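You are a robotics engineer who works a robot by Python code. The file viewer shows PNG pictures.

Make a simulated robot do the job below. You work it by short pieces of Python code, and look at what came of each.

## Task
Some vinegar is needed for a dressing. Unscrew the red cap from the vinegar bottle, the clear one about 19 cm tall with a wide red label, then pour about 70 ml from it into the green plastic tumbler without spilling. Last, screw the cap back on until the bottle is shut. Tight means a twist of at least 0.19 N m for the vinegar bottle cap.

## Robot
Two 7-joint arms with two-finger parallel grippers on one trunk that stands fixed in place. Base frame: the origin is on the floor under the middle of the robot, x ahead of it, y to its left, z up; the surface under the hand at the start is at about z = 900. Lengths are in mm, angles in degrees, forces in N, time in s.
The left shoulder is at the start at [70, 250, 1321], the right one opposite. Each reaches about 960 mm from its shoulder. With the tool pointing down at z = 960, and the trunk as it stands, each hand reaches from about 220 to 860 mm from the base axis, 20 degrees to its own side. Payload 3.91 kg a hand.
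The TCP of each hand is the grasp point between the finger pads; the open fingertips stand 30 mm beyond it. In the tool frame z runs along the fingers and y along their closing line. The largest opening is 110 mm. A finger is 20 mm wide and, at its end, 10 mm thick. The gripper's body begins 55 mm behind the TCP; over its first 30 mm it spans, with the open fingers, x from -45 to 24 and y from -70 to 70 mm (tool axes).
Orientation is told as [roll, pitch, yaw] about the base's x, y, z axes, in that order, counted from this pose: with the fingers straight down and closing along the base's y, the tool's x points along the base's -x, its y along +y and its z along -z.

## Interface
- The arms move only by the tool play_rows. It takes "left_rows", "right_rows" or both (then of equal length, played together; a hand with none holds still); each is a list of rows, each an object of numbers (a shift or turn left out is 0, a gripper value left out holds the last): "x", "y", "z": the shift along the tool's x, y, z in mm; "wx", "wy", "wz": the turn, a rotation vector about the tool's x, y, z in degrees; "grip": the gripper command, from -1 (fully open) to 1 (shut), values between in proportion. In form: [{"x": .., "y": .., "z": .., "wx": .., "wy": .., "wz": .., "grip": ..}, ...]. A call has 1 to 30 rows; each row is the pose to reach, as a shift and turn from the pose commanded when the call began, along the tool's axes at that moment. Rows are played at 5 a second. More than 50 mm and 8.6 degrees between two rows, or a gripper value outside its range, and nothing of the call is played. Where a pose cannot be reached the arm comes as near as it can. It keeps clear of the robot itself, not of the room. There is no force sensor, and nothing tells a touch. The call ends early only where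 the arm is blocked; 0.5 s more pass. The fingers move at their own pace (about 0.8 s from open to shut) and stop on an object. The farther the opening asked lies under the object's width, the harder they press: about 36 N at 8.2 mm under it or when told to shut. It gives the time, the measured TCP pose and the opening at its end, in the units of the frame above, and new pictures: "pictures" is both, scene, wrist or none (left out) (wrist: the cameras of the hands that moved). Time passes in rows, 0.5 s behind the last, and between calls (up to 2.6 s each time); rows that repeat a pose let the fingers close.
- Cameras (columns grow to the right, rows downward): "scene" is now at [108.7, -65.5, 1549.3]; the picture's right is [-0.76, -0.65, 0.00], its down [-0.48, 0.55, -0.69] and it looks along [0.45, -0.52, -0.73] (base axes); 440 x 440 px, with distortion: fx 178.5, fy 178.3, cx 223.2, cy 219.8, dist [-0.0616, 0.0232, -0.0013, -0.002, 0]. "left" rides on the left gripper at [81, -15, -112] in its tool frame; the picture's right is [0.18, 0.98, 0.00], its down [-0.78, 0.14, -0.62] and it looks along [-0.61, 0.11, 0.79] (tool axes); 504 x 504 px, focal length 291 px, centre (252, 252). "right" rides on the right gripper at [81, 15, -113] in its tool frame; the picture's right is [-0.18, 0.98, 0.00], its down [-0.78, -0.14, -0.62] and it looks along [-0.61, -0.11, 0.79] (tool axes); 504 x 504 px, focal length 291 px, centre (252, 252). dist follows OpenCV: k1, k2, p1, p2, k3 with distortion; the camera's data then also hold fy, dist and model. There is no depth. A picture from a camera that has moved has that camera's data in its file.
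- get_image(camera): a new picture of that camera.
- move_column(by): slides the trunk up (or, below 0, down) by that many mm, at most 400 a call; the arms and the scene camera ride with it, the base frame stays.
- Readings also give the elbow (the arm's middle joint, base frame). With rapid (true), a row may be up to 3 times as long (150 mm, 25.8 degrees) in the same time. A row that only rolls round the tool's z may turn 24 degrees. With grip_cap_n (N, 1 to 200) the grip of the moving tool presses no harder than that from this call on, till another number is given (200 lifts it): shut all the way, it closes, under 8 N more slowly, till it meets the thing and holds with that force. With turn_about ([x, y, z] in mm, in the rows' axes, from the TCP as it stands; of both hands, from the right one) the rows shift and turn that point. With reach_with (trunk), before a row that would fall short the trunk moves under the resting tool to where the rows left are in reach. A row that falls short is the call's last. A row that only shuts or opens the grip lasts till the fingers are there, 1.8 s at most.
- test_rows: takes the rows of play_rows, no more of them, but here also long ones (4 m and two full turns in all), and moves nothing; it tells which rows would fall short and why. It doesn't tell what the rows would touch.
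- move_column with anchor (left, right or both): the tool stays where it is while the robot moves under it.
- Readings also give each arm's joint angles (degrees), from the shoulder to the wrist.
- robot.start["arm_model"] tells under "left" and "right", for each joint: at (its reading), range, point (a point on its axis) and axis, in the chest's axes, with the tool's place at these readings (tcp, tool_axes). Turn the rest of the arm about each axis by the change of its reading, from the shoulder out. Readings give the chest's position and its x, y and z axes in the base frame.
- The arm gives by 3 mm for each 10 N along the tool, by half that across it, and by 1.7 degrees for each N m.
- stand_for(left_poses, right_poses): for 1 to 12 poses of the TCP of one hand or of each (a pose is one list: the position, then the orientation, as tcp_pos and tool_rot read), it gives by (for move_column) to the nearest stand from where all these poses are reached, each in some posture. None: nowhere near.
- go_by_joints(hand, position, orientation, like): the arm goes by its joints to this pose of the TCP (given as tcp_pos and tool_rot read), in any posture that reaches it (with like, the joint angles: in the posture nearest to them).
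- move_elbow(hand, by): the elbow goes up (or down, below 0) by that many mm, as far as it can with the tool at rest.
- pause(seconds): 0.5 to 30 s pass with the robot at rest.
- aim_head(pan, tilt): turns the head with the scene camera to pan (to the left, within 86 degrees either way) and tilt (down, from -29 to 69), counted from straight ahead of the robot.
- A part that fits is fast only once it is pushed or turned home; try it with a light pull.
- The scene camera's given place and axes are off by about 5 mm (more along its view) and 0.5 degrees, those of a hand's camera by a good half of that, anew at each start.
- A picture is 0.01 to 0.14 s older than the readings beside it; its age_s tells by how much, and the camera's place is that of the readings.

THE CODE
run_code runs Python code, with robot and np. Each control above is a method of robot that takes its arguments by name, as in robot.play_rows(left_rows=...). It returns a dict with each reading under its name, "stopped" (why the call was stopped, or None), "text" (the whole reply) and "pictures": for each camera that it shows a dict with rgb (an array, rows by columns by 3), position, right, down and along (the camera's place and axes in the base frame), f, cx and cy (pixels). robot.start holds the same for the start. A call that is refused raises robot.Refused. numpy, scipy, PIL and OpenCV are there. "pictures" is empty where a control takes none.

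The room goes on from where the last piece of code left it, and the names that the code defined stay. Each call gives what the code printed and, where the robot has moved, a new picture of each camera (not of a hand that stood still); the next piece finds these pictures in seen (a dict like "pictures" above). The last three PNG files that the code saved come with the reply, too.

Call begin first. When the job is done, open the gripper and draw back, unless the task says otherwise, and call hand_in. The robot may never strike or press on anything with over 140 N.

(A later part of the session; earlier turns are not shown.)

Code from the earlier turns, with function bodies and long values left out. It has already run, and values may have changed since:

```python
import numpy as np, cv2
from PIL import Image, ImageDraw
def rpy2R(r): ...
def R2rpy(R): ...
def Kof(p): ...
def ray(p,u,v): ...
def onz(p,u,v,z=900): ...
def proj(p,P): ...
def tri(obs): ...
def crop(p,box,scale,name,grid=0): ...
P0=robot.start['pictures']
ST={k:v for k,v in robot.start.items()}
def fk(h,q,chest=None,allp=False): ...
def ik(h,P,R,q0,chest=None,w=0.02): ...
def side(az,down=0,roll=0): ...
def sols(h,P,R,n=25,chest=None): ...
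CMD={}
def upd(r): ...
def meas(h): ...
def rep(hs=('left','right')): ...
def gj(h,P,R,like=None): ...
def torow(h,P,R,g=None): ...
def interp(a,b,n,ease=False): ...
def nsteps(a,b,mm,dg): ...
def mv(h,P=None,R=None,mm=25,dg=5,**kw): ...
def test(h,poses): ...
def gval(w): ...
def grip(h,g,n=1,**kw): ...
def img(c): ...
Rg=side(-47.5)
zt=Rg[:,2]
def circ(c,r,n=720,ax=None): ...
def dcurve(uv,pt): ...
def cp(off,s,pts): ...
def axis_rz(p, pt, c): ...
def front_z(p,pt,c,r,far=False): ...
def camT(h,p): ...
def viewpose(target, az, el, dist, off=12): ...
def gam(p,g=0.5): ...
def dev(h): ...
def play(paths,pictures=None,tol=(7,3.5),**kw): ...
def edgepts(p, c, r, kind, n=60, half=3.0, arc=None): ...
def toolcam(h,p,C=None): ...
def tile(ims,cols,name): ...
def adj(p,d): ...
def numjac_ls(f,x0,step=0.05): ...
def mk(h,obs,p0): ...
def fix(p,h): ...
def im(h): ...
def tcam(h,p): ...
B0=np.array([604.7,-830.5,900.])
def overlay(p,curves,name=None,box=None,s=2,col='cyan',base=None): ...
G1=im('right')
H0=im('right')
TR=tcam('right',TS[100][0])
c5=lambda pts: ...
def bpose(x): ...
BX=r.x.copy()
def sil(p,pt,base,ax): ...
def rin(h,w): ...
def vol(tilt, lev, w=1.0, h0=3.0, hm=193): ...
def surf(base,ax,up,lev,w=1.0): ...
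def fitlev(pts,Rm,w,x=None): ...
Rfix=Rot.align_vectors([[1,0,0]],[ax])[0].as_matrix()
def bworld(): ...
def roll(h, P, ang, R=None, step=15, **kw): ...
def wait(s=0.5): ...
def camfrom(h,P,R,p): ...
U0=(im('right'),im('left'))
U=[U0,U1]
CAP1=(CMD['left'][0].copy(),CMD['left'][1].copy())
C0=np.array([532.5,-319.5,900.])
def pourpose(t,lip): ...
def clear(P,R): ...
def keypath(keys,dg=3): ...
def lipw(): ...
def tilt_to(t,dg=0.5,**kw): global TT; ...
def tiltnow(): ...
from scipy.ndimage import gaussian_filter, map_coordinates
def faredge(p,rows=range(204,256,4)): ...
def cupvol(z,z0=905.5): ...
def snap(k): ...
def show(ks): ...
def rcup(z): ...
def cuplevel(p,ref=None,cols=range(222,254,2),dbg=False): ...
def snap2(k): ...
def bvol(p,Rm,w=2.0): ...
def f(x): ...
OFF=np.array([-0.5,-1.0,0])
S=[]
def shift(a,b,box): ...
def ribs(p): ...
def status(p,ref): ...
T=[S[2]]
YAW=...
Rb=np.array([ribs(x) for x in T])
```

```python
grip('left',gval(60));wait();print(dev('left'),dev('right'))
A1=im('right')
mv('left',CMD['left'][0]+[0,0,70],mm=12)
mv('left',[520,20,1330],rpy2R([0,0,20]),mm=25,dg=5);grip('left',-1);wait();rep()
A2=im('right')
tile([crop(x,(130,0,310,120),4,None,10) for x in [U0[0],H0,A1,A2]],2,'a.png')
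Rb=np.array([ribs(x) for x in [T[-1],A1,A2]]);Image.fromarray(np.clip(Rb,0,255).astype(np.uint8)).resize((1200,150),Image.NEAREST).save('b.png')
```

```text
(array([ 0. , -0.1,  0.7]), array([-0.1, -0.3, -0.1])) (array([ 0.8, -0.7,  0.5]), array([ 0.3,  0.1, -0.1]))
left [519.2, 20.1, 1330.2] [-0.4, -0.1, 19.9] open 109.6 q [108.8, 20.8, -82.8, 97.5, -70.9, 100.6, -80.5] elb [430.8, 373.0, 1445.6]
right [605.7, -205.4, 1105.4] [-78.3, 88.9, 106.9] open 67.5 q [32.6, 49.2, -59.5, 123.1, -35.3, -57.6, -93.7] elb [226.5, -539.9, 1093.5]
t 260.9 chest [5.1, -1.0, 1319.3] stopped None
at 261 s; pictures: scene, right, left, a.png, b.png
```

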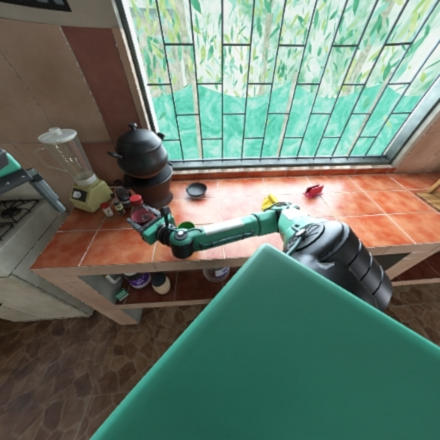

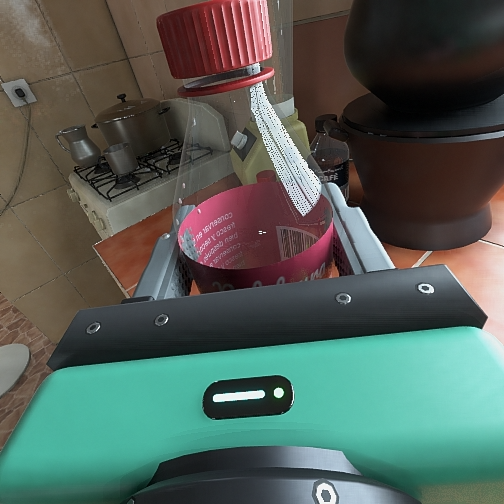

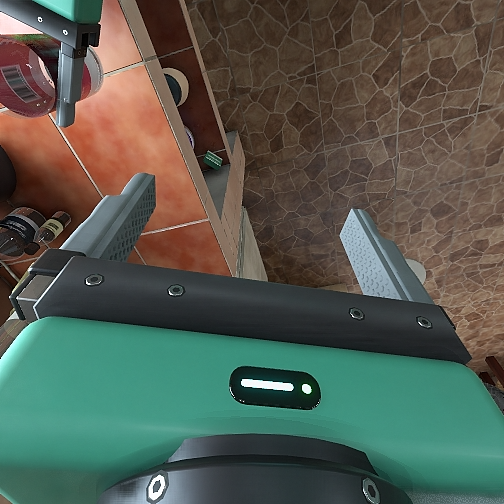

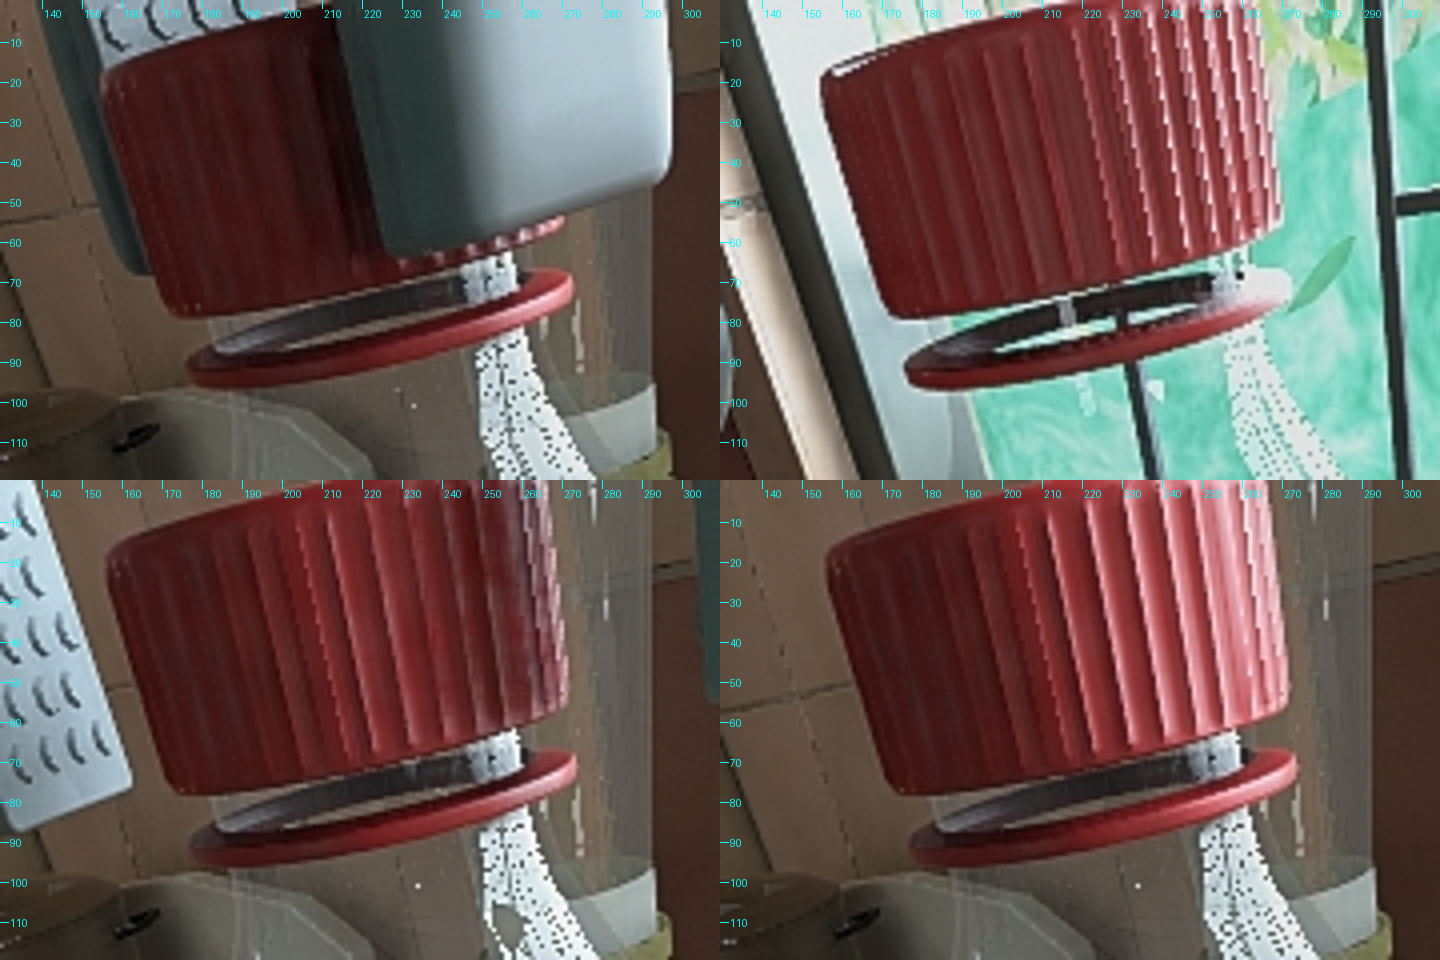

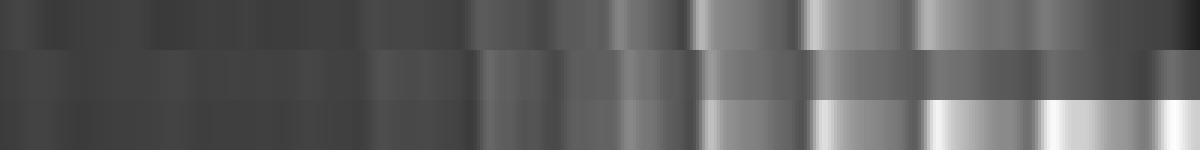

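```python
RB=side(-47.5)@Rfix
mv('right',CMD['right'][0]+[0,0,65],mm=14)
mv('right',[530,-540,1165],side(-18),mm=20,dg=3)
mv('right',B0+[0,0,190],RB,mm=20,dg=3);rep('right')
mv('right',B0+[0,0,118],RB,mm=12);wait();print(dev('right'))
mv('right',B0+[0,0,105],RB,mm=2.5);wait();rep('right');print(dev('right'))
A=im('right');print(status(A,A2)[3:])
tile([crop(G1,(130,0,370,300),3,None,20),crop(A,(130,0,370,300),3,None,20)],2,'a.png')
```

```text
right [603.9, -831.8, 1089.9] [-55.9, 89.1, 76.9] open 67.5 q [30.2, 77.3, -50.8, 75.1, -28.4, -46.1, -58.3] elb [131.1, -640.2, 1237.1]
t 269.9 chest [4.8, -2.2, 1317.6] stopped None
(array([-0.5,  0. , -1. ]), array([0.2, 0.3, 0.3]))
right [604.7, -830.5, 1006.8] [-51.7, 89.2, 81.1] open 67.5 q [27.4, 69.2, -51.6, 65.2, -38.9, -45.7, -49.3] elb [153.2, -617.1, 1186.7]
t 273.9 chest [4.2, -1.8, 1318.2] stopped None
(array([0. , 0. , 1.8]), array([0. , 0.4, 0.3]))
('label', None, 'ring', array([4.8, 2.4]))
at 274 s; pictures: scene, right, a.png
```

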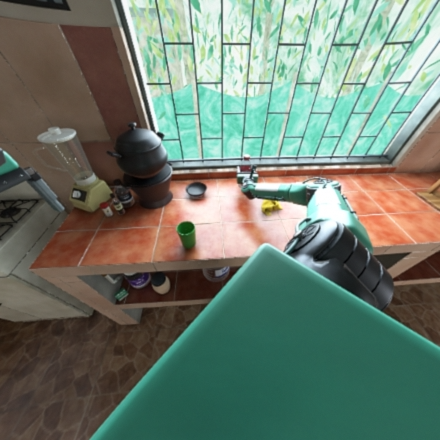

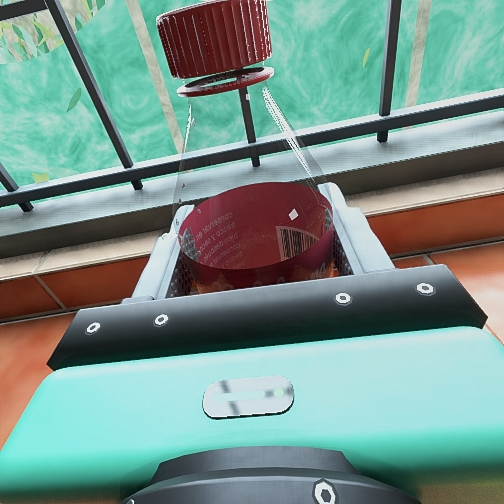

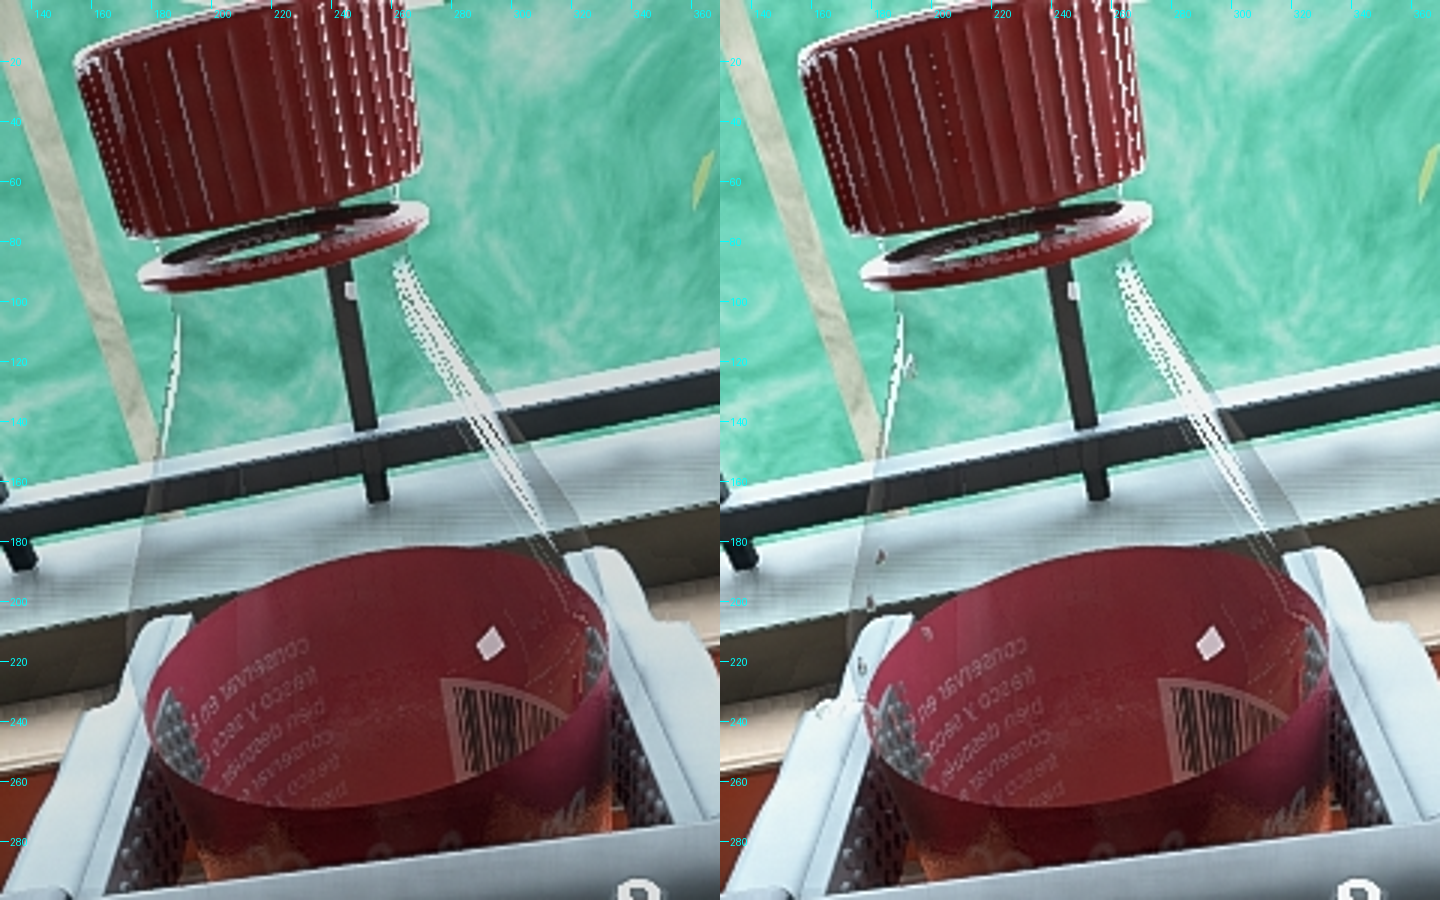

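```python
grip('right',gval(80));wait();grip('right',-1);wait()
mv('right',CMD['right'][0]-zt*100+[0,0,5],Rg,mm=12);wait()
Z1=im('right')
mv('right',[420,-640,1180],side(-48),mm=22);wait();rep()
# last look at the tumbler and the counter round it, from well above
P,R=viewpose(C0+[0,0,35],-70,80,430,14)
mv('left',P,R,mm=22,dg=5);wait();Z2=im('left')
mv('left',[490,-60,1320],rpy2R([0,0,90]),mm=25,dg=5);wait();rep()
Z3=img('scene')
crop(Z1,(150,0,380,300),3,'a.png');crop(Z2,(60,0,440,260),3,'b.png')
tile([crop(P0['scene'],(60,110,360,290),3,None),crop(Z3,(60,110,360,290),3,None)],1,'c.png')
```

```text
left [519.9, 17.7, 1330.5] [-0.2, -0.2, 19.9] open 109.6 q [108.9, 20.9, -82.7, 97.3, -70.8, 100.8, -80.7] elb [430.8, 374.5, 1443.2]
right [420.1, -640.3, 1181.0] [167.0, 89.9, -60.8] open 109.9 q [14.9, 109.1, -55.6, 131.0, -18.2, -84.0, -47.8] elb [49.9, -632.8, 1433.0]
t 282.3 chest [3.7, -1.7, 1318.2] stopped None
left [487.9, -58.9, 1318.4] [-0.4, 0.3, 89.8] open 109.6 q [113.8, 11.6, -88.9, 95.6, -66.7, 92.9, -5.2] elb [431.3, 310.5, 1481.1]
right [420.2, -640.4, 1180.9] [171.4, 89.8, -56.4] open 109.9 q [14.7, 108.8, -55.7, 130.9, -18.4, -84.2, -47.8] elb [53.1, -632.6, 1435.4]
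t 289.4 chest [3.3, -2.8, 1319.5] stopped None
at 289 s; pictures: scene, right, left, a.png, b.png, c.png
```

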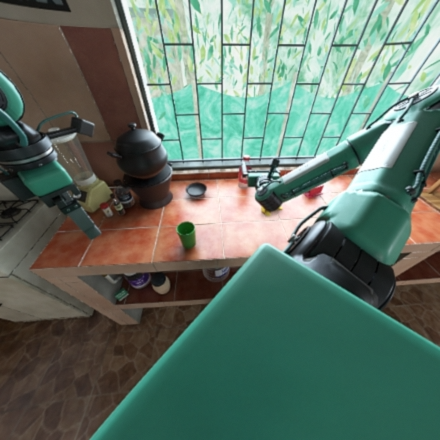

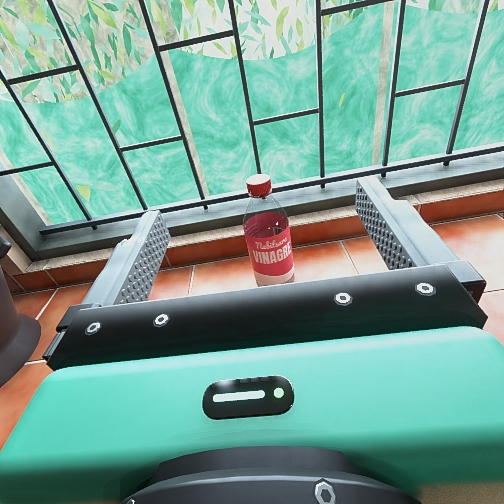

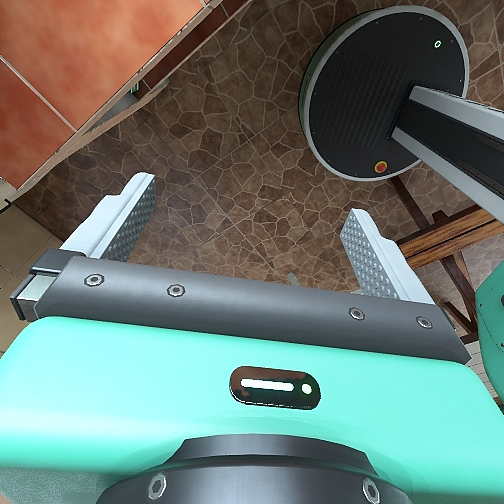

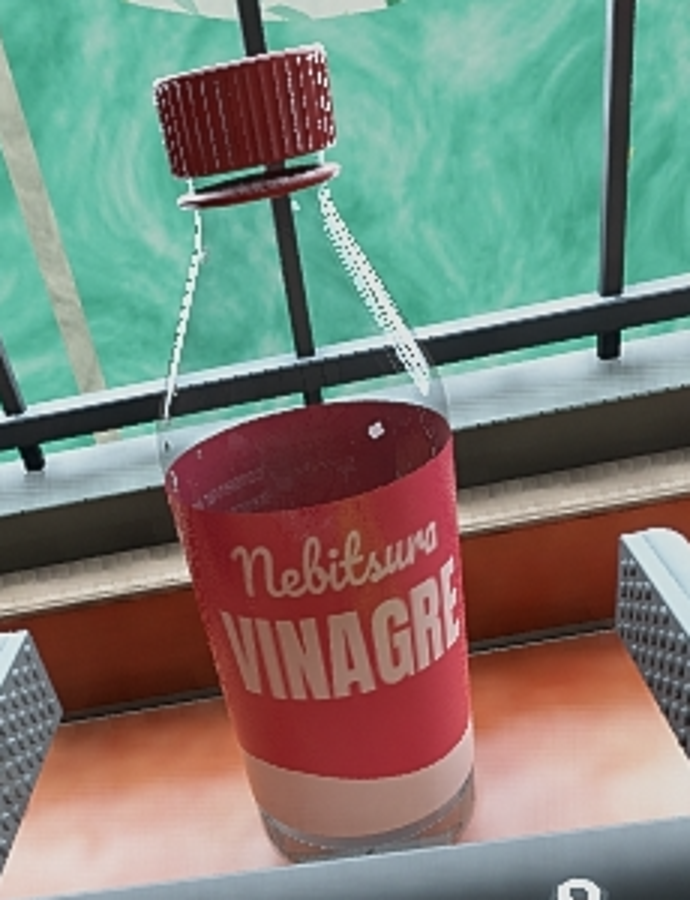

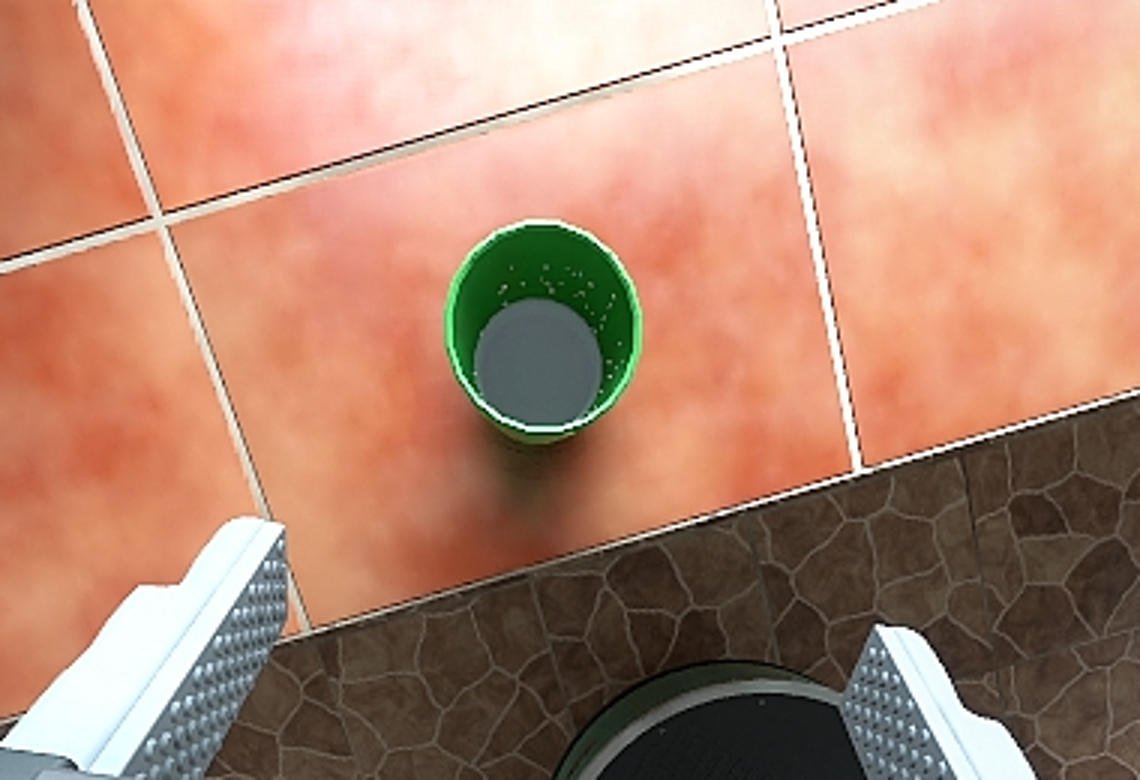

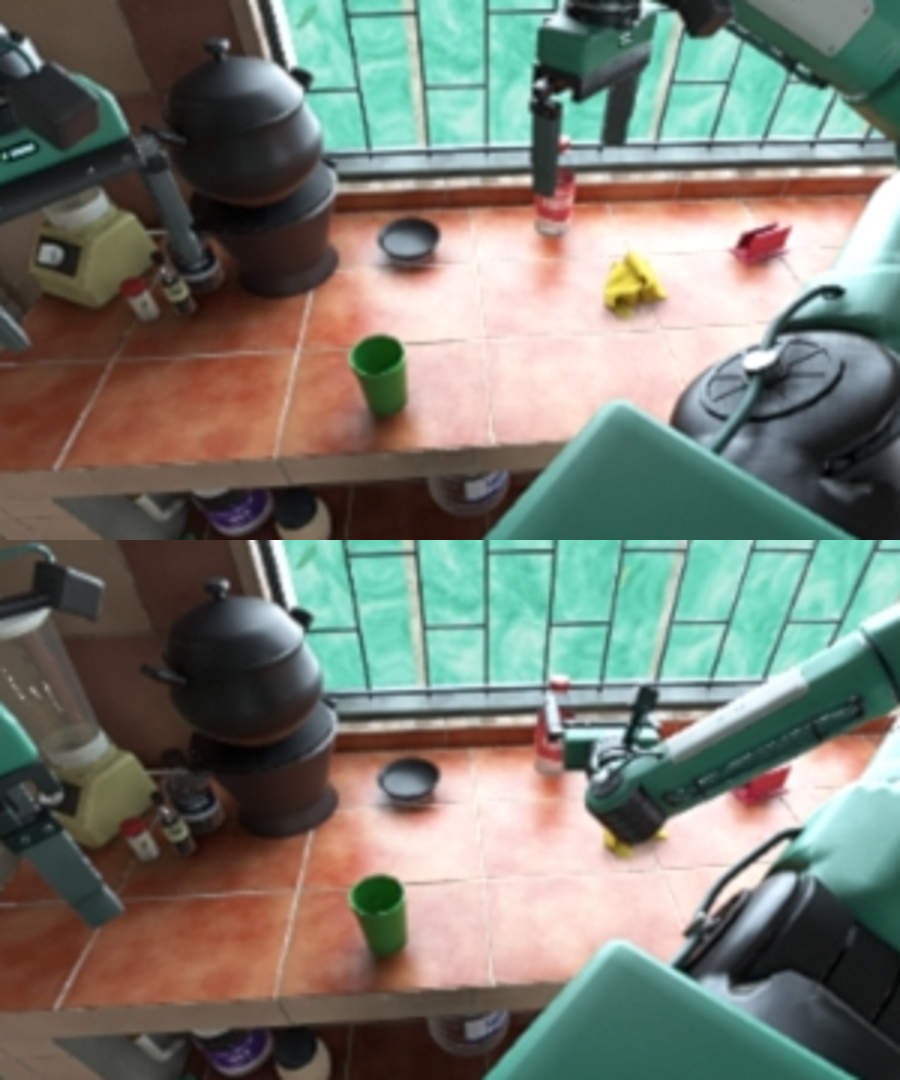

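Request:
hand_in()

```text
Handed in.
```

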